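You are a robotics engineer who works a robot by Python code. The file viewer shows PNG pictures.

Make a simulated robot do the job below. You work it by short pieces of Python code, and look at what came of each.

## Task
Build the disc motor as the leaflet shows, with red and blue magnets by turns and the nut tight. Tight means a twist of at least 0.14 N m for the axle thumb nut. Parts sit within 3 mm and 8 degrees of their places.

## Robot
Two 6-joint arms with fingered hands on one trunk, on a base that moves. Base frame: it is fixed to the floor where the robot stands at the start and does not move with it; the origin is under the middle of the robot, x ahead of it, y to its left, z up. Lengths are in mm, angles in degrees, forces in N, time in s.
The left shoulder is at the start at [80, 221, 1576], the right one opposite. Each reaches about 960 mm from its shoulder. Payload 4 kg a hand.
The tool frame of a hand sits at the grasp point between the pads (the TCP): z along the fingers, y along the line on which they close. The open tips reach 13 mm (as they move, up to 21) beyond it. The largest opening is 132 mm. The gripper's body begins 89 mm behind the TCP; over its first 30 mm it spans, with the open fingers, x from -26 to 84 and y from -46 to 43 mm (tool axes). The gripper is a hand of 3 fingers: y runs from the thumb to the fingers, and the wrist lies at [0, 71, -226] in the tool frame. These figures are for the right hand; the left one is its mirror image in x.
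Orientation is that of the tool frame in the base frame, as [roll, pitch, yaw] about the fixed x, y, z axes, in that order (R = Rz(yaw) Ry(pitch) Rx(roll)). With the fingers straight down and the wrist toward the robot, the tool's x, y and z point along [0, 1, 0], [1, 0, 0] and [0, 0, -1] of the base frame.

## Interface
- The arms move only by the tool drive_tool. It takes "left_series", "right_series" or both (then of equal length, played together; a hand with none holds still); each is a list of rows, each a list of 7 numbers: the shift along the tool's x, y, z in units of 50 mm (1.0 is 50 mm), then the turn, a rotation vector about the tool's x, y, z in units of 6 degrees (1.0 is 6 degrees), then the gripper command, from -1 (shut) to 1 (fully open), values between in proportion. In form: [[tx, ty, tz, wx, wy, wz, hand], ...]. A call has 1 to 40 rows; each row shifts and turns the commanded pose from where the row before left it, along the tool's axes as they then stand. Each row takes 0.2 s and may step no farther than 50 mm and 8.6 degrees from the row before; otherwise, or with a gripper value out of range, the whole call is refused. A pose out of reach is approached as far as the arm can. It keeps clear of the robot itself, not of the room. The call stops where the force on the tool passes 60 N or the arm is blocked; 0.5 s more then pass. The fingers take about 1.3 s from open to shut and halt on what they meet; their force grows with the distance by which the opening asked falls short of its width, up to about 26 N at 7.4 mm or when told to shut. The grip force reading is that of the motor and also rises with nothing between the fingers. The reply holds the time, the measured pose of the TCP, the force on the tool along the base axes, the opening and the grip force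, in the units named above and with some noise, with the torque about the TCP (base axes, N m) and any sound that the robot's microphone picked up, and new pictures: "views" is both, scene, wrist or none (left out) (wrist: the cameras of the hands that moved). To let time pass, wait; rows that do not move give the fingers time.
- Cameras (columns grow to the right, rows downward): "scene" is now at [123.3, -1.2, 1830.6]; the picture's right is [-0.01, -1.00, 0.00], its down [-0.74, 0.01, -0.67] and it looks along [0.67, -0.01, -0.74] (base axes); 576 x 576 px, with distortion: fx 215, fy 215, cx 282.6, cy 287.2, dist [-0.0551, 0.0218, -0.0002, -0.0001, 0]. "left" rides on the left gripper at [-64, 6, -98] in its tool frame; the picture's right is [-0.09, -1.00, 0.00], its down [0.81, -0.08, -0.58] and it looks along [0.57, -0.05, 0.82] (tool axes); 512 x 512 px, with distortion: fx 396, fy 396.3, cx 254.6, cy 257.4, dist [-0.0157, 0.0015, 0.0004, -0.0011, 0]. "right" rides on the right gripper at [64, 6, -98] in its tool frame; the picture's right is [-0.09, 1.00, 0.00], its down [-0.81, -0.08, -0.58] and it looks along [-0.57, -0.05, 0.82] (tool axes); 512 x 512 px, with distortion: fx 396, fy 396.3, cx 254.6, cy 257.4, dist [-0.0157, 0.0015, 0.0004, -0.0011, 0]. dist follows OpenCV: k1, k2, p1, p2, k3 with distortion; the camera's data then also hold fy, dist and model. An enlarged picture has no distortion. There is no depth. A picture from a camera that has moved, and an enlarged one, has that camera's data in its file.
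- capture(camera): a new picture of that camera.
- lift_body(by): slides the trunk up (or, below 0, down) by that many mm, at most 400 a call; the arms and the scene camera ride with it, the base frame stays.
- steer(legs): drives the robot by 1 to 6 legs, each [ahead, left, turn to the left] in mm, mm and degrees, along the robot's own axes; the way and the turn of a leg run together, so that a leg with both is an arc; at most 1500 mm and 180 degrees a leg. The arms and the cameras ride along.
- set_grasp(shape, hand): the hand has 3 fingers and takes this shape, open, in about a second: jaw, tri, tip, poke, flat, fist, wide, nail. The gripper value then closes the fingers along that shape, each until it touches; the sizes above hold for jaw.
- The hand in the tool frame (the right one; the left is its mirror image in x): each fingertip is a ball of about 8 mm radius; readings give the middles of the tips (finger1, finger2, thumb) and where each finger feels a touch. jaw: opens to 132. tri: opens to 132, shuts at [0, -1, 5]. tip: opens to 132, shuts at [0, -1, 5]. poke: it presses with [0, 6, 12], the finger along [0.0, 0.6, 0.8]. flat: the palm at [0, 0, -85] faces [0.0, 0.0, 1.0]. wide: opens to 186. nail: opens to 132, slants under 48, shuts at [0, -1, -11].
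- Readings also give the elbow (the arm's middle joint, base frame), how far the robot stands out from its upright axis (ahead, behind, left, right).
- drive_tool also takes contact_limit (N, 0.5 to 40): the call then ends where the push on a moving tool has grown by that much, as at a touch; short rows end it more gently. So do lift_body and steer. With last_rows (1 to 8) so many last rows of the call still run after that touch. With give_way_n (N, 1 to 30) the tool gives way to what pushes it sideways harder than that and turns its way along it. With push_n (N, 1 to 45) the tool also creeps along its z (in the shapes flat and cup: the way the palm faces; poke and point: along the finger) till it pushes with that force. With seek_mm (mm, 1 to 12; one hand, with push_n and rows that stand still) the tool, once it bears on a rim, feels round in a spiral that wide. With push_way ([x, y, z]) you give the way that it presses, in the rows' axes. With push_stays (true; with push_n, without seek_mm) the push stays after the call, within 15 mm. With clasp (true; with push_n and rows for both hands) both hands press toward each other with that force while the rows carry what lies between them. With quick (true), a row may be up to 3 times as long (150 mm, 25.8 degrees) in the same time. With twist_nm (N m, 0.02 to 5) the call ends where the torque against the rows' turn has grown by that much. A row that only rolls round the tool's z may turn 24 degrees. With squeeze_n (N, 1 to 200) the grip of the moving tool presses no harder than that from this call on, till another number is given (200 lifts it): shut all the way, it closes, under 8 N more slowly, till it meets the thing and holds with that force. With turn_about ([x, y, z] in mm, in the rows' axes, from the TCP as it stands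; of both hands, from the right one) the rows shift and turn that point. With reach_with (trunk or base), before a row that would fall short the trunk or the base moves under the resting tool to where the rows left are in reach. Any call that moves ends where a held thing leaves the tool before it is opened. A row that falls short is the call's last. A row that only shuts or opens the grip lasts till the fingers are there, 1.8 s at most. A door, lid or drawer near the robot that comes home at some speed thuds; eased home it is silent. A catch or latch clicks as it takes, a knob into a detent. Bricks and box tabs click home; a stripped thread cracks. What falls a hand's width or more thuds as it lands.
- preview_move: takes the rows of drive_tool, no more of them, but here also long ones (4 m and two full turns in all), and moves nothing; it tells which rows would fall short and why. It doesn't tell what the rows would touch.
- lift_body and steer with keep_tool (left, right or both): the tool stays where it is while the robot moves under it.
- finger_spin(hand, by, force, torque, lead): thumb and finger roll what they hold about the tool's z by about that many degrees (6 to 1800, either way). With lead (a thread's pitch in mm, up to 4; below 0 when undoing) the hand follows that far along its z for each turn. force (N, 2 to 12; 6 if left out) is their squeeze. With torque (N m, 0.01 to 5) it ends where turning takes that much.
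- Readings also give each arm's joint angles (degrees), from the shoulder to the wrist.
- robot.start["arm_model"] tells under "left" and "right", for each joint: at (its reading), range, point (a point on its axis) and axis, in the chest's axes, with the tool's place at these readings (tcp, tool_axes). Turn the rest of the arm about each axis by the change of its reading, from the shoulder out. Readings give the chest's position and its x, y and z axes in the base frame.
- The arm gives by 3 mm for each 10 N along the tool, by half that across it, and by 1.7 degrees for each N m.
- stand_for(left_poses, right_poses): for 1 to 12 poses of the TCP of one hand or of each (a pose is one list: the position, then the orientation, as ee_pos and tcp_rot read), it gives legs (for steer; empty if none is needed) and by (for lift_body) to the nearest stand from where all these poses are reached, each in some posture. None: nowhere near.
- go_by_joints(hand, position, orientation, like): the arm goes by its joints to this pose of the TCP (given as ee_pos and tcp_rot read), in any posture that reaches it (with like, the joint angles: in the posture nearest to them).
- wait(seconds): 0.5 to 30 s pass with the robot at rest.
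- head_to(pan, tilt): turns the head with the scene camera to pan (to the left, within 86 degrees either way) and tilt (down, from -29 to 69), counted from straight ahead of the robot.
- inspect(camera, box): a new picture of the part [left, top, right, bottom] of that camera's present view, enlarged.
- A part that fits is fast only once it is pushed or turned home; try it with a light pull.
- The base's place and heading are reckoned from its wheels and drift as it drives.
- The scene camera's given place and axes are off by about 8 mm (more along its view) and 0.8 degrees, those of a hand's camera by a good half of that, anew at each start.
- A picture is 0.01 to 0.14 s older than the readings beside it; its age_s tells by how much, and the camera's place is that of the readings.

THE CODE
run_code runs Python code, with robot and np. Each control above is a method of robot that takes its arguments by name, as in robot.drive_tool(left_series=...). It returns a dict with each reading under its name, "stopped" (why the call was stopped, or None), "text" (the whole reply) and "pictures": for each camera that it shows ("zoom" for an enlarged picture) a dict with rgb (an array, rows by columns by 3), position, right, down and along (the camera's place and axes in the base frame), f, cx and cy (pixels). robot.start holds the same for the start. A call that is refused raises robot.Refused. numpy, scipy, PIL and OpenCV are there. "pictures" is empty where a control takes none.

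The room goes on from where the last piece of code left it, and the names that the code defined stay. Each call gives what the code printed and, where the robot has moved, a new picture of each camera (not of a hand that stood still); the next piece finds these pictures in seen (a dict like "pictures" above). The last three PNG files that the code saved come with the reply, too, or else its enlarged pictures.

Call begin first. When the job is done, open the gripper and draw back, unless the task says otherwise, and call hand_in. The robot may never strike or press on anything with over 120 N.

Request:
begin()

```text
The code runs in /workdir/runs/start0.
clock: 0.0
left_ee_pos: [728.1, 220.8, 1044.7]
left_tcp_rot: [151.4, 0.0, 90.0]
left_ft_force: [-0.8, -0.4, -0.5]
left_moment: [0.0, 0.01, -0.03]
left_grip_width: 131.9
left_finger_force: 0.0
left_shape: jaw
left_fingertips: [[-11.7, 74.7, 5.3], [12.3, 73.3, 5.6], [0.3, -75.0, 4.3]]
left_joint angles: [0.0, 36.6, 0.0, 56.8, 0.0, -104.6, 0.0]
left_elbow: [332.2, 219.0, 1299.1]
right_ee_pos: [645.9, -219.2, 1014.0]
right_tcp_rot: [-179.9, 0.0, 90.0]
right_ft_force: [0.0, -0.5, -0.1]
right_moment: [-0.03, -0.01, 0.01]
right_grip_width: 131.6
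right_finger_force: 0.0
right_shape: jaw
right_fingertips: [[11.6, 74.1, 4.9], [-12.0, 73.4, 4.8], [-0.5, -75.0, 4.2]]
right_joint angles: [-0.2, 49.3, 0.0, 26.9, 0.1, -116.0, 0.2]
right_elbow: [389.4, -217.5, 1361.3]
trunk travel left (down, up): [-829.0, 11.0]
robot x, y, heading: [-0.7, -0.4, 0.1]
stands out: [807.0, 290.0, 293.0, 293.0]
chest position: [6.4, 0.1, 1577.0]
chest axes: [[1.0, 0.0, -0.0038], [0.0, 1.0, 0.0], [0.0038, 0.0, 1.0]]
head pan, tilt: [-0.8, 47.6]
at 0 s; pictures: scene, right, left
```

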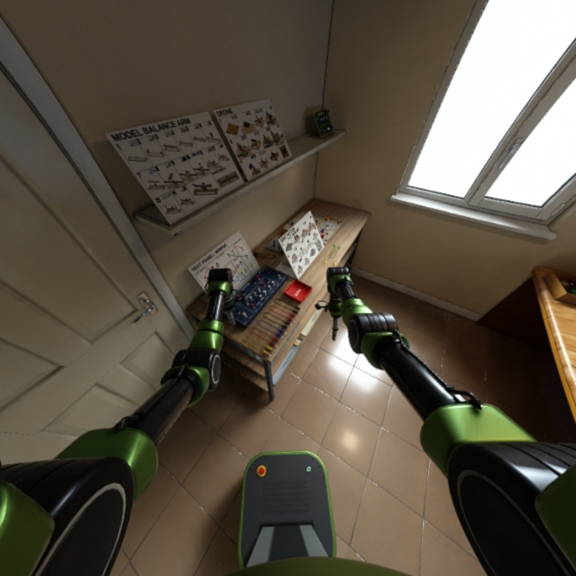

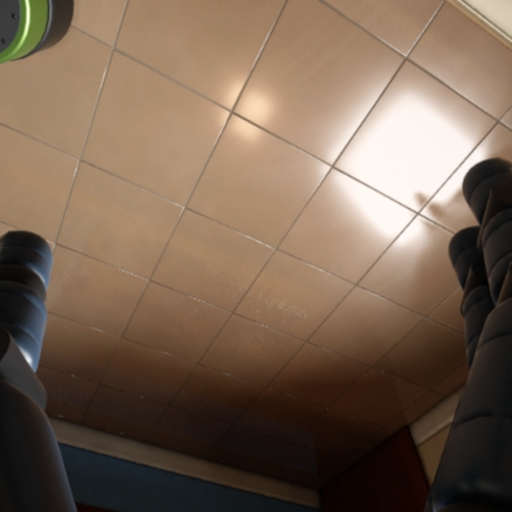

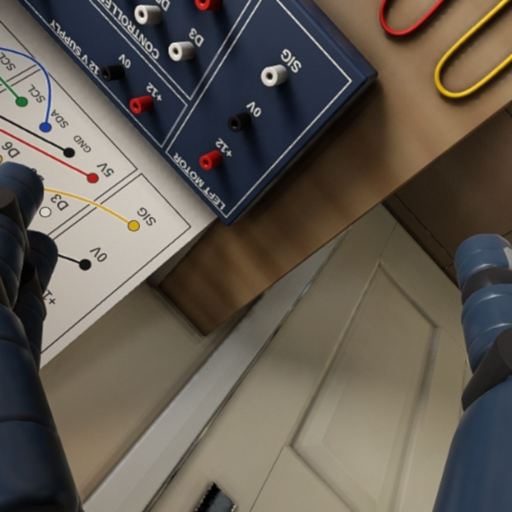

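```python
r=robot.inspect(camera="scene", box=[180,170,380,370])
r=robot.inspect(camera="scene", box=[265,190,365,290])
r=robot.inspect(camera="scene", box=[100,80,320,240])
print(r['text'])
print(robot.start.keys())
print(robot.start['arm_model'])
```

```text
2.53 times; it has an f, cx and cy of its own
dict_keys(['stopped', 'text', 'clock', 'left_ee_pos', 'left_tcp_rot', 'left_ft_force', 'left_moment', 'left_grip_width', 'left_finger_force', 'left_shape', 'left_fingertips', 'left_joint angles', 'left_elbow', 'right_ee_pos', 'right_tcp_rot', 'right_ft_force', 'right_moment', 'right_grip_width', 'right_finger_force', 'right_shape', 'right_fingertips', 'right_joint angles', 'right_elbow', 'trunk travel left (down, up)', 'robot x, y, heading', 'stands out', 'chest position', 'chest axes', 'head pan, tilt', 'pictures', 'arm_model'])
{'left': {'at': [0.0, 36.59, 0.0, 56.81, 0.0, -104.59, 0.0], 'range': [[-107.0, 107.0], [-66.0, 124.0], [0.0, 0.0], [2.0, 147.0], [-164.0, 164.0], [-115.0, 115.0], [-172.0, 172.0]], 'point': [[73.6, 220.8, 104.0], [74.0, 220.8, 0.4], [141.4, 220.8, -89.6], [329.0, 220.8, -277.1], [440.6, 220.8, -308.1], [672.7, 220.8, -293.4], [659.4, 220.8, -362.1]], 'axis': [[-0.0038, 0.0, 1.0], [0.0, -1.0, 0.0], [0.0, 0.0, 0.0], [0.0, -1.0, 0.0], [-0.998, 0.0, -0.063], [0.0, -1.0, 0.0], [0.1904, 0.0, 0.9817]], 'slides': [False, False, False, False, False, False, False], 'tcp': [720.4, 220.8, -525.0], 'tool_axes': [[0.0, 1.0, 0.0], [0.8744, 0.0, 0.4851], [0.4851, 0.0, -0.8744]]}, 'right': {'at': [-0.16, 49.31, 0.0, 26.86, 0.11, -116.05, 0.17], 'range': [[-107.0, 107.0], [-66.0, 124.0], [0.0, 0.0], [2.0, 147.0], [-164.0, 164.0], [-115.0, 115.0], [-172.0, 172.0]], 'point': [[73.6, -220.8, 104.0], [74.0, -220.8, 0.4], [159.6, -220.6, -72.6], [383.9, -220.0, -214.1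], [481.3, -219.7, -276.7], [707.4, -219.1, -331.4], [662.7, -219.1, -385.3]], 'axis': [[0.0038, 0.0, -1.0], [0.0028, -1.0, 0.0], [0.0, 0.0, 0.0], [0.0028, -1.0, 0.0], [0.9719, 0.0027, -0.2352], [0.0023, -1.0, -0.0018], [-0.6381, -0.0001, -0.77]], 'slides': [False, False, False, False, False, False, False], 'tcp': [638.1, -219.1, -557.4], 'tool_axes': [[0.0, 1.0, -0.0001], [1.0, 0.0, 0.0061], [0.0061, -0.0001, -1.0]]}}
at 0 s; pictures: 002_zoom.png, 003_zoom.png, 004_zoom.png
```

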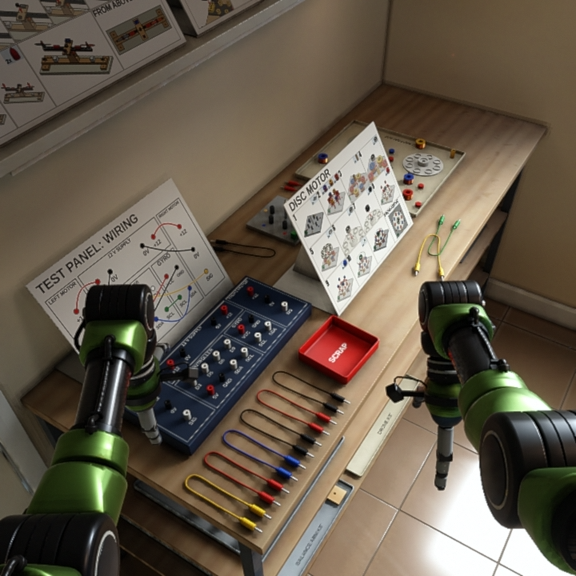

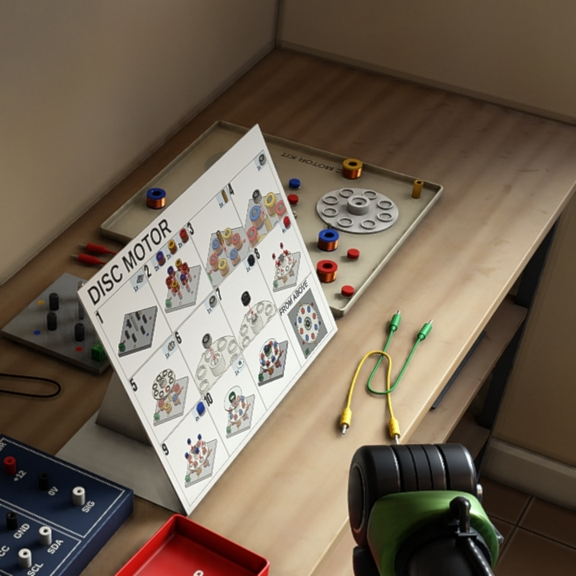

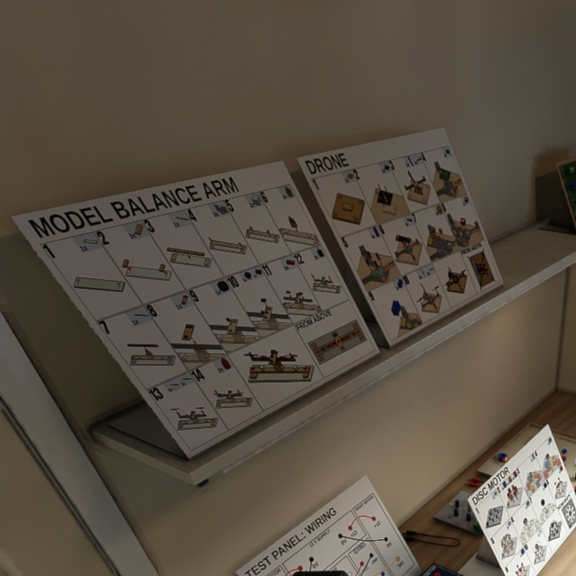

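```python
import cv2, numpy as np
from scipy.spatial.transform import Rotation as Rot
from PIL import Image
np.set_printoptions(precision=1, suppress=True, linewidth=160)
def ray(p,u,v):
    fx=p['f']; fy=p.get('fy',fx) or fx
    if p.get('dist') is not None:
        K=np.array([[fx,0,p['cx']],[0,fy,p['cy']],[0,0,1]])
        x,y=cv2.undistortPointsIter(np.array([[[u,v]]],float),K,np.array(p['dist'],float),None,None,(3,100,1e-9))[0,0]
    else:
        x=(u-p['cx'])/fx; y=(v-p['cy'])/fy
    d=x*np.array(p['right'])+y*np.array(p['down'])+np.array(p['along'])
    return np.array(p['position'],float), d/np.linalg.norm(d)
def onz(p,u,v,z):
    o,d=ray(p,u,v); return o+d*(z-o[2])/d[2]
def tri(*obs):
    A=np.zeros((3,3));b=np.zeros(3);rs=[]
    for p,u,v in obs:
        o,d=ray(p,u,v);M=np.eye(3)-np.outer(d,d);A+=M;b+=M@o;rs.append((o,M))
    X=np.linalg.solve(A,b)
    return X,[round(float(np.linalg.norm(M@(X-o))),1) for o,M in rs]
def proj(p,X):
    X=np.atleast_2d(np.array(X,float))-np.array(p['position'])
    c=np.stack([X@np.array(p['right']),X@np.array(p['down']),X@np.array(p['along'])],1)
    fx=p['f']; fy=p.get('fy',fx) or fx
    K=np.array([[fx,0,p['cx']],[0,fy,p['cy']],[0,0,1]])
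    d=np.array(p['dist'],float) if p.get('dist') is not None else np.zeros(5)
    return cv2.projectPoints(c,np.zeros(3),np.zeros(3),K,d)[0][:,0]
S=robot.start['pictures']
print({k:(v if k!='rgb' else v.shape) for k,v in S['left'].items()})
z1=robot.inspect(camera="scene", box=[180,170,380,370])['pictures']['zoom']
print({k:(v if k!='rgb' else v.shape) for k,v in z1.items()})
print(tri((z1,187,413),(S['left'],274,75)))
print(tri((z1,190,443),(S['left'],379,75)))
print(tri((z1,186,480),(S['left'],445,92)))
for z in (800,850,900):
    print(z,[onz(z1,*q,z) for q in [(262,557),(548,126),(384,84),(20,399),(423,163),(283,206)]])
print(onz(S['scene'],272,400,0))
```

```text
{'position': array([ 686.9,  156.2, 1134.3]), 'right': array([-0.9, -0.1, -0.5]), 'down': array([-0.3,  0.8,  0.5]), 'along': array([ 0.3,  0.6, -0.7]), 'f': 396.0, 'cx': 254.6, 'cy': 257.4, 'fy': 396.3, 'dist': array([-0.,  0.,  0., -0.,  0.]), 'model': 'radial', 'age_s': 0.014, 'rgb': (512, 512, 3)}
{'position': array([ 123.3,   -1.2, 1830.6]), 'right': array([-0., -1.,  0.]), 'down': array([-0.7,  0. , -0.7]), 'along': array([ 0.7, -0. , -0.7]), 'f': 604.9, 'cx': 295.3, 'cy': 338.0, 'age_s': 0.045, 'rgb': (576, 576, 3)}
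(array([824.5, 209.2, 838.7]), [4.5, 4.5])
(array([743.9, 193.1, 855.1]), [4.8, 4.8])
(array([706.2, 206.5, 784. ]), [5.2, 5.2])
800 [array([546.7,  50.6, 800. ]), array([2010.8, -879.3,  800. ]), array([2326.5, -361.1,  800. ]), array([892.2, 568.3, 800. ]), array([1788.8, -422.4,  800. ]), array([1569.1,   14.1,  800. ])]
850 [array([526.2,  48.1, 850. ]), array([1919.2, -836.7,  850. ]), array([2219.7, -343.7,  850. ]), array([854.9, 540.7, 850. ]), array([1708., -402.,  850.]), array([1498.9,   13.3,  850. ])]
900 [array([505.7,  45.6, 900. ]), array([1827.7, -794.1,  900. ]), array([2112.8, -326.2,  900. ]), array([817.6, 513. , 900. ]), array([1627.2, -381.5,  900. ]), array([1428.8,   12.6,  900. ])]
[586.9  75.6   0. ]
at 0 s; pictures: 005_zoom.png
```

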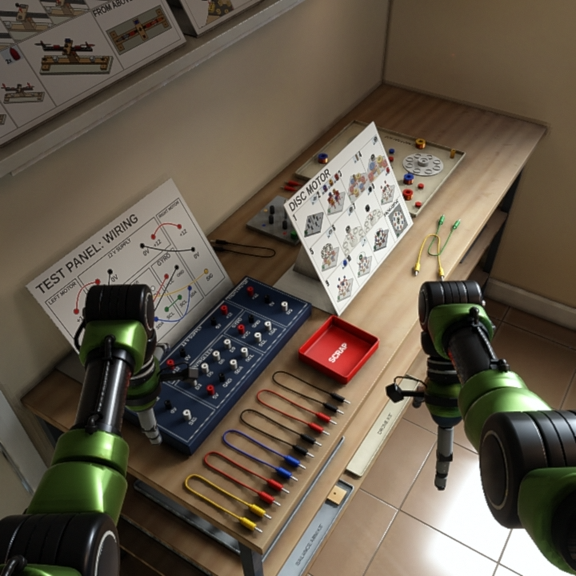

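```python
r=robot.head_to(pan=-50,tilt=50)
p=r['pictures']['scene']; pA=p
Image.fromarray(p['rgb']).resize((1000,1000)).save('a.png')
print(onz(S['scene'],535,270,750),onz(S['scene'],478,322,0))
```

```text
[ 1252.4 -1933.6   750. ] [ 1270.6 -2032.7     0. ]
at 2 s; pictures: scene, a.png
```

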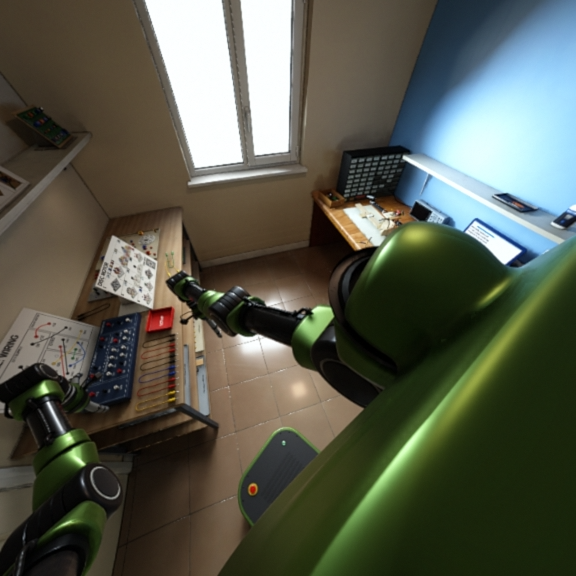

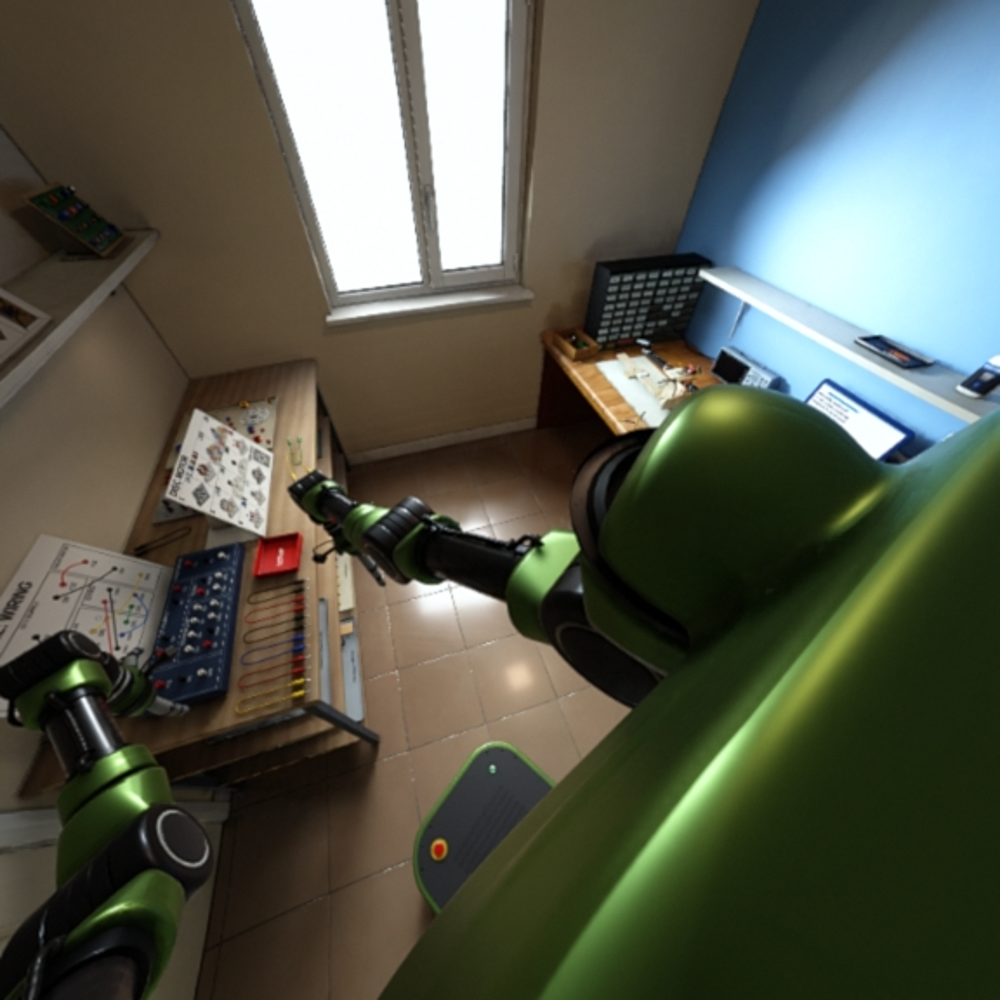

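```python
from scipy.optimize import least_squares
st=dict(robot.start)
def upd(r):
    for k,v in r.items():
        if k not in('pictures','text'): st[k]=v
    return r
upd(r)
def Rm(rpy): return Rot.from_euler('xyz',rpy,degrees=True).as_matrix()
def rpy(R): return Rot.from_matrix(R).as_euler('xyz',degrees=True)
def pose(h): return np.array(st[h+'_ee_pos'],float),Rm(st[h+'_tcp_rot'])
AM=robot.start['arm_model']
def fk(h,q,full=False):
    m=AM[h]; R=np.eye(3); t=np.zeros(3); pts=[]
    for i in range(7):
        a=np.array(m['axis'][i],float); p=np.array(m['point'][i],float)
        pts.append(R@p+t)
        if np.linalg.norm(a)<.5: continue
        Ri=Rot.from_rotvec(a/np.linalg.norm(a)*np.radians(q[i]-m['at'][i])).as_matrix()
        t=R@(p-Ri@p)+t; R=R@Ri
    C=np.array(st['chest axes'],float).T; c=np.array(st['chest position'],float)
    P=C@(R@np.array(m['tcp'])+t)+c; RR=C@R@np.array(m['tool_axes'],float).T
    if full: return P,RR,[C@x+c for x in pts]
    return P,RR
def ik(h,P,R,q0=None):
    q0=np.array(st[h+'_joint angles'] if q0 is None else q0,float); idx=[0,1,3,4,5,6]
    rg=np.array(AM[h]['range'])[idx]
    def f(x):
        q=q0.copy(); q[idx]=x; p,r=fk(h,q)
        return np.r_[p-P,300*Rot.from_matrix(r@R.T).as_rotvec()]
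    s=least_squares(f,np.clip(q0[idx],rg[:,0]+.1,rg[:,1]-.1),bounds=(rg[:,0],rg[:,1]))
    q=q0.copy(); q[idx]=s.x
    return q,np.linalg.norm(s.fun)
G={'left':1.0,'right':1.0}
def rows_to(P0,R0,P1,R1,g,step=40,astep=8,n=None):
    rv=Rot.from_matrix(R0.T@R1).as_rotvec()
    if n is None: n=max(1,int(np.ceil(max(np.linalg.norm(P1-P0)/step,np.degrees(np.linalg.norm(rv))/astep))))
    rows=[];R=R0.copy();dR=Rot.from_rotvec(rv/n).as_matrix()
    for i in range(n):
        rows.append([*(R.T@(P1-P0)/n/50),*(np.degrees(rv/n)/6),g]); R=R@dR
    return [[float(x) for x in r] for r in rows]
for h in('left','right'):
    print(fk(h,st[h+'_joint angles'])[0],pose(h)[0])
    P=np.array([600,221 if h=='left' else -221,1180.]);R=Rm([135,0,90])
    print(ik(h,P,R))
    print(robot.preview_move(**{h+'_series':rows_to(*pose(h),P,R,1)})['text'])
```

```text
[ 724.   220.9 1048.8] [ 727.6  220.9 1044.6]
(array([   0. ,    8.8,    0. ,  114.7,    0. , -115. ,   -0. ]), np.float64(22.715824754417806))
left hand would fall short: row 3, 4, 5 (row 3: joint 5 at its end (1 is at the shoulder); short by 20.0 mm and 1.0 degrees; no clear posture reaches the last pose from here; it does with the base -100.0 mm ahead and 0.0 to the left; it does with the tool turned by [7.0, -11.0, 8.0] degrees about the base axes; with reach_with the robot looks for a place from which the rows are in reach)
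left fingertips at the last pose, as now bent (base frame): [[654.0, 209.0, 1231.0], [654.0, 233.0, 1231.0], [549.0, 221.0, 1126.0]]
[ 643.3 -218.7 1017.8] [ 646.2 -219.2 1014. ]
(array([   0. ,    8.8,    0. ,  114.7,    0. , -115. ,   -0. ]), np.float64(22.708228243853988))
right hand would fall short: row 1, 2, 3, 4, 5, 6 (row 1: joint 5 at its end (1 is at the shoulder); short by 29.0 mm and 7.0 degrees; no clear posture reaches the last pose from here; it does with the base -100.0 mm ahead and 0.0 to the left; it does with the tool turned by [7.0, -11.0, 8.0] degrees about the base axes; with reach_with the robot looks for a place from which the rows are in reach)
right fingertips at the last pose, as now bent (base frame): [[652.0, -209.0, 1230.0], [652.0, -233.0, 1230.0], [546.0, -221.0, 1125.0]]
at 2 s; pictures: scene
```

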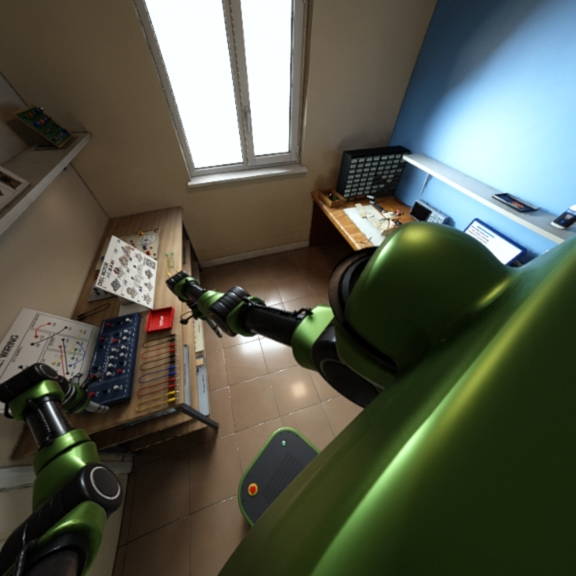

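```python
def ikall(h,P,R):
    sols=[]
    for q5 in(-120,0,120):
      for q6 in(-70,70):
        for q7 in(-120,0,120):
            q,e=ik(h,P,R,[0,30,0,60,q5,q6,q7])
            if e<1 and not any(np.abs(q-s).max()<2 for s in sols): sols.append(q)
    return sols
for dz in(-750,-600,-450):
  for x in(450,600):
    print('dz',dz,'x',x)
    for yaw in(90,45,0,-45,-90,-135,180,135):
        s=ikall('right',np.array([x,-150,1577+dz]),Rm([180,0,yaw]))
        print('  ',yaw,[list(np.round(q[[0,1,3,4,5,6]]).astype(int).tolist()) for q in s])
```

```text
dz -750 x 450
   90 [[-9, 18, 47, 6, -104, 9]]
   45 [[-3, 13, 55, 29, -96, 43], [-3, 13, 55, -151, 96, -137]]
   0 [[0, 4, 66, -138, 75, -103], [0, 4, 66, 42, -75, 77]]
   -45 [[-4, -4, 75, -143, 45, -62], [-4, -4, 75, 37, -45, 118]]
   -90 [[-13, -6, 77, -16, -33, -156], [-13, -6, 77, 164, 33, 24]]
   -135 [[-21, -1, 72, -43, -60, -96], [-21, -1, 72, 137, 60, 84]]
   180 [[-21, 8, 61, -37, -86, -61], [-21, 8, 61, 143, 86, 119]]
   135 [[-16, 16, 50, -19, -102, -27], [-16, 16, 50, 161, 102, 153]]
dz -750 x 600
   90 []
   45 []
   0 []
   -45 [[-3, 24, 37, -136, 38, -73], [-3, 24, 37, 44, -38, 107]]
   -90 [[-9, 20, 44, -14, -25, -160]]
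   -135 [[-14, 29, 28, -50, -46, -88], [-14, 29, 28, 130, 46, 92]]
   180 []
   135 []
dz -600 x 450
   90 []
   45 []
   0 [[0, -2, 98, -140, 95, -86], [0, -2, 98, 40, -95, 94]]
   -45 [[-4, -9, 106, -153, 67, -45], [-4, -9, 106, 27, -67, 135]]
   -90 [[-13, -11, 108, -10, -58, -164]]
   -135 [[-21, -6, 103, -36, -80, -113], [-21, -6, 103, 144, 80, 67]]
   180 [[-21, 2, 94, -39, -108, -78], [-21, 2, 94, 141, 108, 102]]
   135 []
dz -600 x 600
   90 []
   45 [[-2, 33, 50, 30, -110, 51], [-2, 33, 50, -150, 110, -129]]
   0 [[0, 22, 67, -140, 89, -90], [0, 22, 67, 40, -89, 90]]
   -45 [[-3, 14, 79, -151, 64, -48], [-3, 14, 79, 29, -64, 132]]
   -90 [[-9, 11, 83, -7, -55, -169]]
   -135 [[-14, 16, 76, -35, -73, -116], [-14, 16, 76, 145, 73, 64]]
   180 [[-15, 26, 61, -39, -98, -76], [-15, 26, 61, 141, 98, 104]]
   135 [[-12, 36, 45, -23, -114, -36], [-12, 36, 45, 157, 114, 144]]
dz -450 x 450
   90 []
   45 []
   0 [[0, 3, 119, -135, 114, -68], [0, 3, 119, 45, -114, 112]]
   -45 [[-4, -4, 127, -155, 90, -34], [-4, -4, 127, 25, -90, 146]]
   -90 [[-13, -6, 129, -9, -83, -169]]
   -135 [[-21, -1, 123, -37, -101, -128], [-21, -1, 123, 143, 101, 52]]
   180 []
   135 []
dz -450 x 600
   90 []
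   45 []
   0 [[0, 25, 89, -138, 108, -74], [0, 25, 89, 42, -108, 106]]
   -45 [[-3, 17, 100, -154, 86, -37], [-3, 17, 100, 26, -86, 143]]
   -90 [[-9, 15, 103, -6, -78, -172]]
   -135 [[-14, 19, 97, -34, -92, -129], [-14, 19, 97, 146, 92, 51]]
   180 []
   135 []
at 2 s; pictures: none, as the robot has not moved
```

```python
def show(r,h=None):
    s='stopped=%s t=%s'%(r.get('stopped'),r.get('clock'))
    for k in(('left','right') if h is None else (h,)):
        if k+'_ee_pos' in r:
            s+='\n %s pos %s rot %s F %s M %s w %s gf %s'%(k,r[k+'_ee_pos'],r[k+'_tcp_rot'],r[k+'_ft_force'],r[k+'_moment'],r[k+'_grip_width'],r[k+'_finger_force'])
    print(s)
for h,y in(('left',221),('right',-221)):
    P=np.array([620,y,1200.]);R=Rm([120,0,90])
    q,e=ik(h,P,R);print(q,e)
    r=upd(robot.go_by_joints(hand=h,position=P.tolist(),orientation=[120,0,90],like=q.tolist()));show(r,h)
r=upd(robot.head_to(pan=-20,tilt=50))
print(r['text'])
```

```text
[   0.     6.1    0.   119.     0.  -105.1   -0. ] 4.84550141295436e-13
stopped=None t=5.0
 left pos [620.0, 219.8, 1199.4] rot [120.4, 0.0, 89.9] F [-0.4, 0.1, -0.5] M [0.0, 0.02, 0.0] w 131.9 gf 0.0
[  -0.     6.5    0.   118.5   -0.  -105.1    0. ] 3.426478236738754e-13
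stopped=None t=8.9
 right pos [619.7, -219.7, 1200.2] rot [120.2, -0.1, 90.1] F [-1.4, 0.5, -0.5] M [-0.05, -0.01, -0.01] w 131.6 gf 0.0
clock: 10.2
left_ee_pos: [619.8, 219.5, 1199.4]
left_tcp_rot: [120.4, 0.0, 89.9]
left_ft_force: [0.4, 0.0, 0.1]
left_moment: [0.0, 0.0, -0.01]
left_grip_width: 131.9
left_finger_force: 0.1
left_shape: jaw
left_fingertips: [[-11.7, 74.7, 5.3], [12.3, 73.3, 5.6], [0.3, -75.0, 4.3]]
left_joint angles: [0.0, 6.1, 0.0, 119.5, 0.0, -105.9, 0.0]
left_elbow: [159.5, 222.5, 1209.5]
right_ee_pos: [619.6, -219.7, 1200.1]
right_tcp_rot: [120.2, -0.1, 90.1]
right_ft_force: [0.6, -0.5, -0.9]
right_moment: [0.04, 0.01, -0.01]
right_grip_width: 131.6
right_finger_force: 0.3
right_shape: jaw
right_fingertips: [[11.6, 74.1, 4.9], [-12.0, 73.4, 4.8], [-0.5, -75.0, 4.2]]
right_joint angles: [0.0, 6.1, 0.0, 119.6, 0.1, -105.7, 0.0]
right_elbow: [158.0, -220.3, 1208.4]
trunk travel left (down, up): [-829.0, 11.0]
robot x, y, heading: [-0.7, -0.4, 0.1]
stands out: [672.0, 290.0, 292.0, 293.0]
chest position: [4.3, 0.7, 1575.5]
chest axes: [[1.0, 0.0, -0.0021], [0.0, 1.0, 0.0001], [0.0021, -0.0001, 1.0]]
head pan, tilt: [-20.1, 50.0]
at 10 s; pictures: scene, right, left
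```

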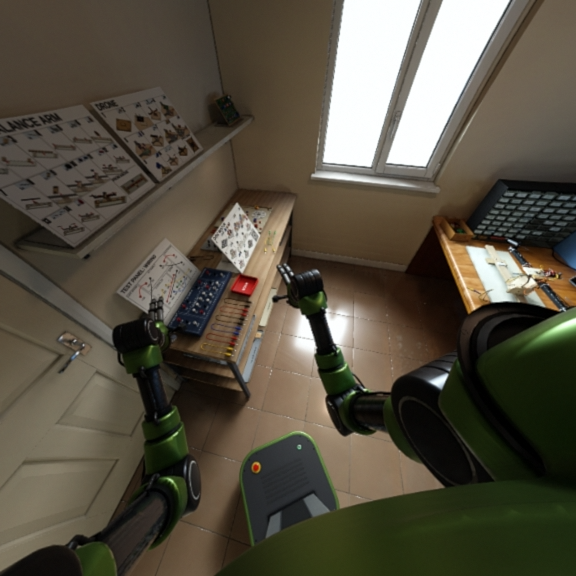

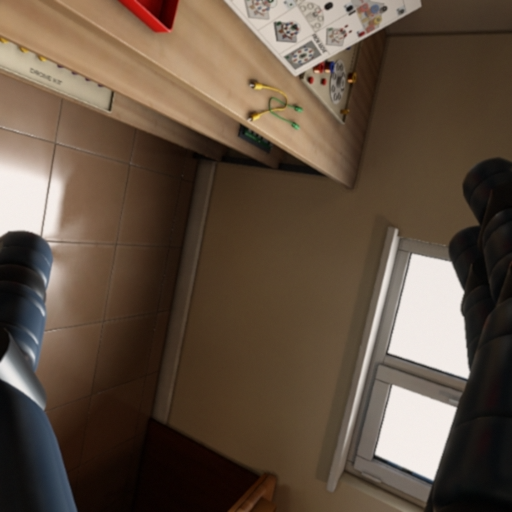

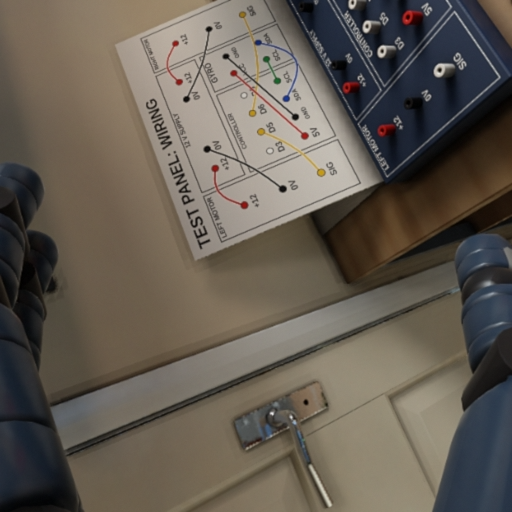

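```python
r=upd(robot.steer(legs=[[0,0,-45.4],[1266,0,0],[0,0,103]]));show(r);print(r['robot x, y, heading'])
r=upd(robot.head_to(pan=0,tilt=48))
r=robot.inspect(camera="scene", box=[180,170,420,410])
```

```text
stopped=None t=24.4
 left pos [1034.8, -256.3, 1201.9] rot [120.0, 0.1, 148.1] F [-0.2, 0.4, -0.2] M [0.0, -0.02, -0.01] w 131.9 gf 0.1
 right pos [1409.5, -489.4, 1200.7] rot [120.2, 0.0, 148.0] F [-0.8, -0.8, 0.5] M [-0.01, 0.01, -0.02] w 131.6 gf 0.0
[894.9, -900.2, 58.2]
at 26 s; pictures: scene, right, left, 017_zoom.png
```

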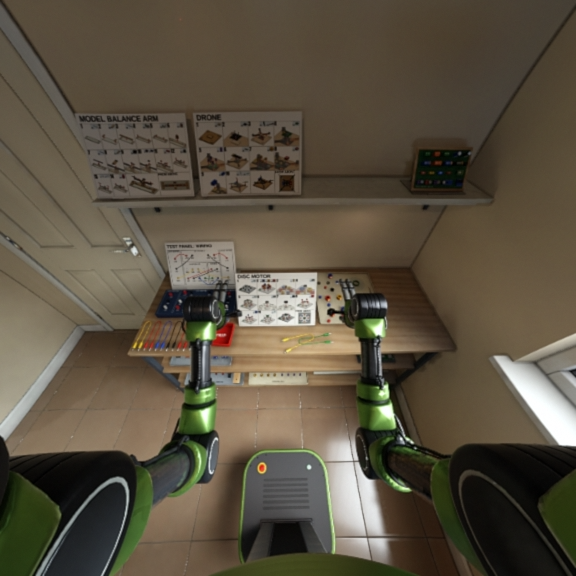

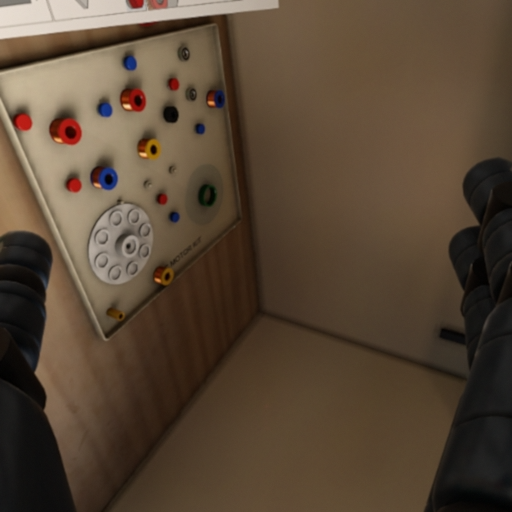

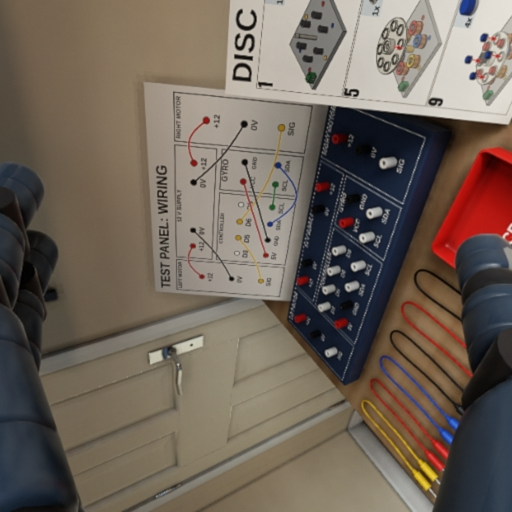

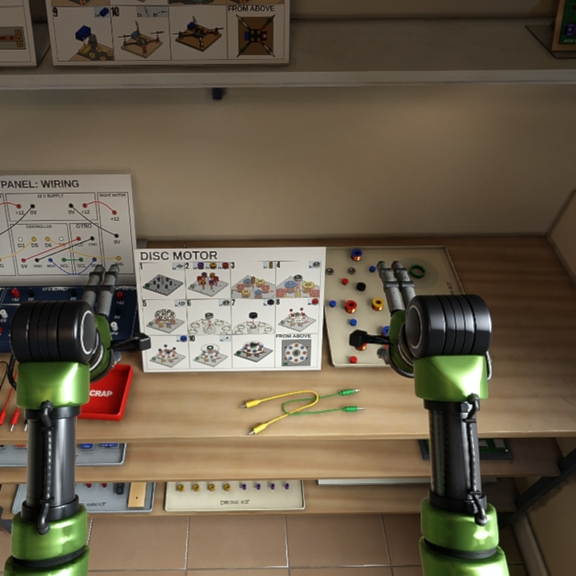

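```python
zs=robot.inspect(camera="scene", box=[232,255,324,347])['pictures']['zoom']
zr=robot.inspect(camera="right", box=[0,20,300,320])['pictures']['zoom']
zl=robot.inspect(camera="left", box=[220,0,512,292])['pictures']['zoom']
sc1=seen['scene'];r1=seen['right'];l1=seen['left']
```

```text
at 26 s; pictures: 019_zoom.png, 020_zoom.png, 021_zoom.png
```

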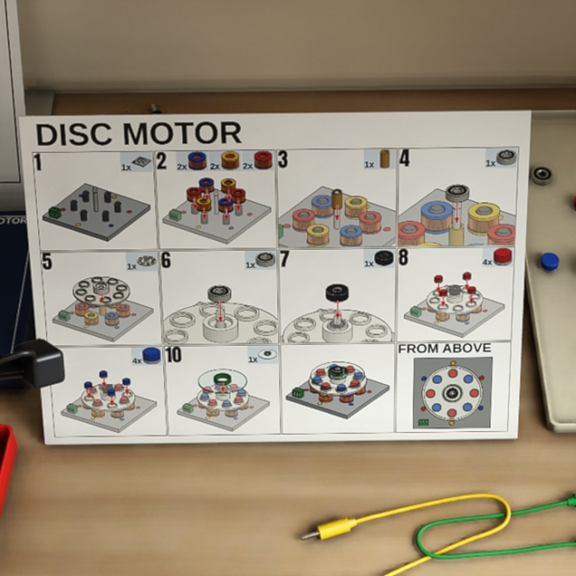

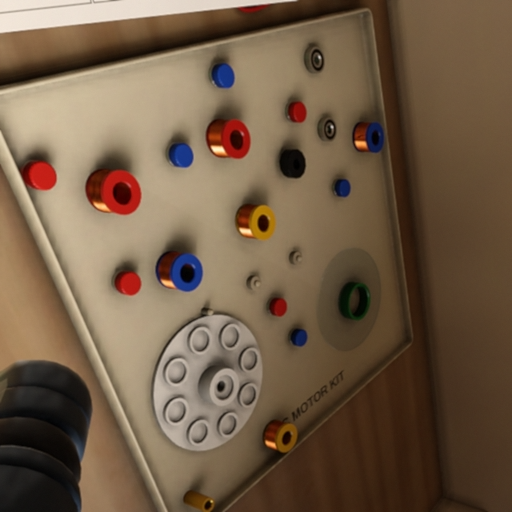

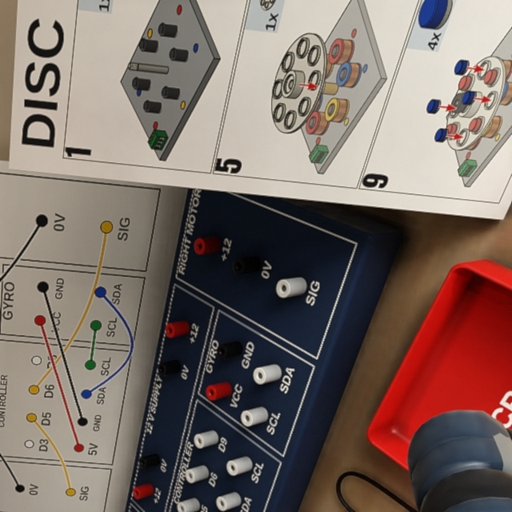

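```python
O=np.array([894.9,-900.2,0]);HD=58.2;RW=Rm([0,0,HD])
def W(X): return (np.array(X,float)-O)@RW
def B(X): return np.array(X,float)@RW.T+O
def wpic(p):
    p=dict(p);p['position']=W(p['position'])
    for k in('right','down','along'): p[k]=np.array(p[k])@RW
    return p
zs_,zr_,zl_,sc_,r_,l_=[wpic(x) for x in(zs,zr,zl,sc1,r1,l1)]
print('TR',tri((zs_,531,111),(r_,279,8)))
print('BL',tri((zs_,45,444),(l_,510,124)))
print('TL',tri((zs_,19,116),(l_,225,93)))
print('blue',tri((zs_,549,261),(zr_,223,75)))
print('bear',tri((zs_,542,175),(zr_,317,59)))
print('BR',onz(zs_,518,438,780))
for z in(780,):
    print([onz(sc_,*q,z) for q in[(128,355),(456,349),(411,268),(168,270)]])
    print([onz(r_,*q,z+10) for q in[(-5,73),(216,24),(241,218),(106,339)]])
```

```text
TR (array([ 909.2, -179.9, 1061.6]), [1.9, 1.9])
BL (array([807.9, 265.9, 713.1]), [5.0, 5.0])
TL (array([ 891.2,  241.2, 1074.3]), [3.1, 3.1])
blue (array([ 971.7, -236.7,  791.1]), [1.6, 1.6])
bear (array([1075.5, -241.3,  806.5]), [2.9, 2.9])
BR [ 771.7 -184.5  780. ]
[array([589.7, 806.8, 780. ]), array([ 614.2, -927.1,  780. ]), array([1245.2, -936.9,  780. ]), array([1231.1,  819.4,  780. ])]
[array([ 785.6, -212. ,  790. ]), array([1193. , -217.3,  790. ]), array([1190.7, -607.5,  790. ]), array([ 778. , -605.5,  790. ])]
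at 26 s; pictures: none, as the robot has not moved
```

```python
def wpose(h):
    P,R=pose(h);return W(P),RW.T@R
def wshow(r=None,h=None):
    s='' if r is None else 'stopped=%s t=%s'%(r.get('stopped'),r.get('clock'))
    for k in(('left','right') if h is None else (h,)):
        P,R=wpose(k)
        s+='\n %s P %s rpy %s F %s M %s w %s gf %s q %s'%(k,P,rpy(R),np.array(st[k+'_ft_force'])@RW,np.round(np.array(st[k+'_moment'])@RW,2).tolist(),st[k+'_grip_width'],st[k+'_finger_force'],np.round(st[k+'_joint angles']).astype(int).tolist())
    print(s)
def wik(h,P,R,q0=None): return ik(h,B(P),RW@R,q0)
def mv(h,P=None,R=None,g=None,step=40,astep=8,n=None,hold=0,preview=False,**kw):
    P0,R0=wpose(h)
    P=P0 if P is None else np.array(P,float); R=R0 if R is None else R
    if g is not None and not preview: G[h]=g
    rows=rows_to(P0,R0,P,R,G[h],step,astep,n)+[[0,0,0,0,0,0,G[h]]]*hold
    if preview: return robot.preview_move(**{h+'_series':rows[:40]})['text']
    for i in range(0,len(rows),40):
        r=upd(robot.drive_tool(**{h+'_series':rows[i:i+40]},**kw))
        if r['stopped']: print('STOP',r['stopped']);break
    return r
def cap(c): return wpic(robot.capture(camera=c)['pictures'][c])
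def zoom(c,box): return wpic(robot.inspect(camera=c,box=[int(round(b)) for b in box])['pictures']['zoom'])
CAM={'right':np.array([64,6,-98.]),'left':np.array([-64,6,-98.])}
def camaxes(h):
    p=robot.start['pictures'][h];R=Rm(robot.start[h+'_tcp_rot'])
    return R.T@np.stack([p['right'],p['down'],p['along']],1)
CR={h:camaxes(h) for h in CAM}
print(CR['right']*100)
def cam_pose(h,C,along,right):
    a=np.array(along,float);a/=np.linalg.norm(a);r=np.array(right,float);r-=a*(a@r);r/=np.linalg.norm(r)
    R=np.stack([r,np.cross(a,r),a],1)@CR[h].T
    R=Rot.from_matrix(R).as_matrix()
    return np.array(C)-R@CAM[h],R
P,R=cam_pose('right',[485,20,1115],[0.89,0,-0.46],[0.443,0,0.896])
print(P,rpy(R),wik('right',P,R))
print(mv('right',P,R,preview=True))
```

```text
[[ -9.3 -81.5 -57.2]
 [ 99.6  -7.7  -5.3]
 [ -0.  -57.5  81.8]]
[ 589.    23.8 1061.2] [112.5 -10.4 124.1] (array([-17.6,   1.8,   0. ,  95.5,  17.4, -73.7, -15.6]), np.float64(7.065367805023181e-14))
every row is in reach
right fingertips at the last pose, as now bent (base frame): [[1184.0, -355.0, 1129.0], [1207.0, -354.0, 1124.0], [1173.0, -413.0, 991.0]]
at 26 s; pictures: scene
```

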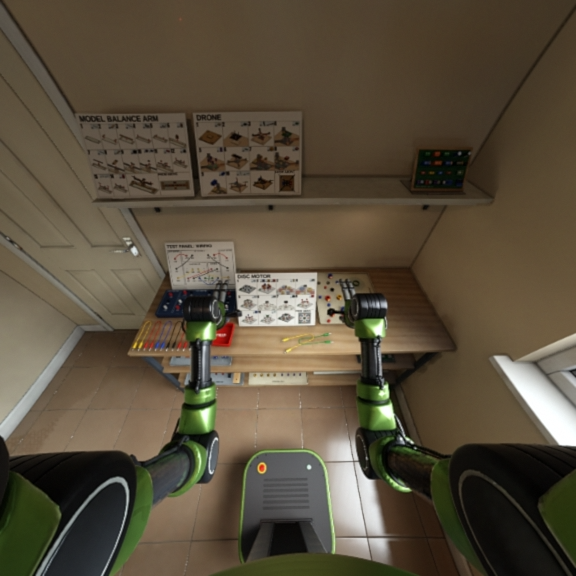

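```python
r=mv('right',P,R);wshow(r)
pl=cap('right')
Image.fromarray(np.rot90(pl['rgb'])).resize((1024,1024),Image.LANCZOS).save('a.png')
```

```text
stopped=None t=27.8
 left P [ 621.1  220.7 1201.9] rpy [120.    0.2  89.8] F [0.8 0.4 0.5] M [-0.01, 0.02, 0.0] w 131.9 gf 0.0 q [0, 6, 0, 120, 0, -105, 0]
 right P [ 586.7   21.7 1059.9] rpy [112.5 -10.4 124.1] F [-0.  -0.1 -0.9] M [0.02, 0.0, -0.01] w 131.6 gf 0.1 q [-18, 1, 0, 97, 17, -74, -15]
at 28 s; pictures: scene, right, a.png
```

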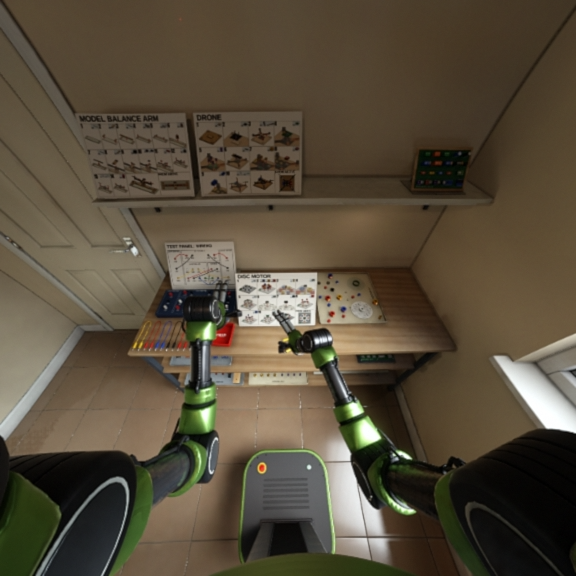

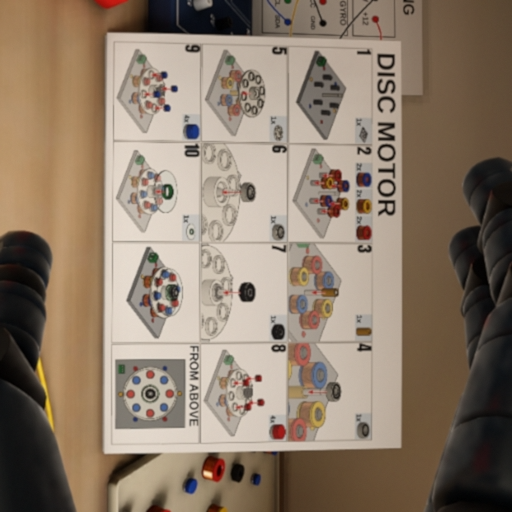

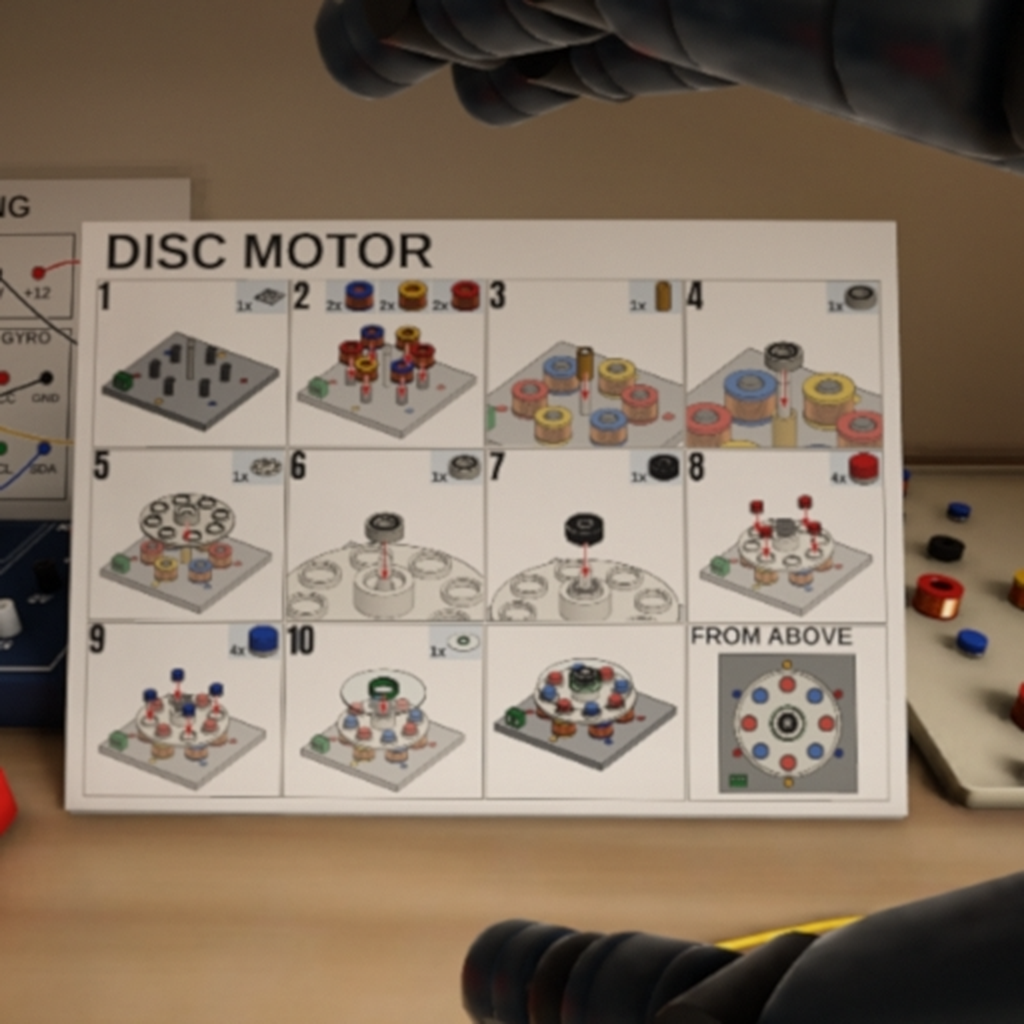

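```python
rowsx=[330,245,158];colsy=[93,192,292,392]
for i,x in enumerate(rowsx):
    ims=[np.rot90(zoom('right',[x-52,y-52,x+52,y+52])['rgb']) for y in colsy]
    im=np.vstack([np.hstack(ims[:2]),np.hstack(ims[2:])])
    Image.fromarray(im).save('leaf%d.png'%i)
```

```text
at 28 s; pictures: leaf0.png, leaf1.png, leaf2.png
```

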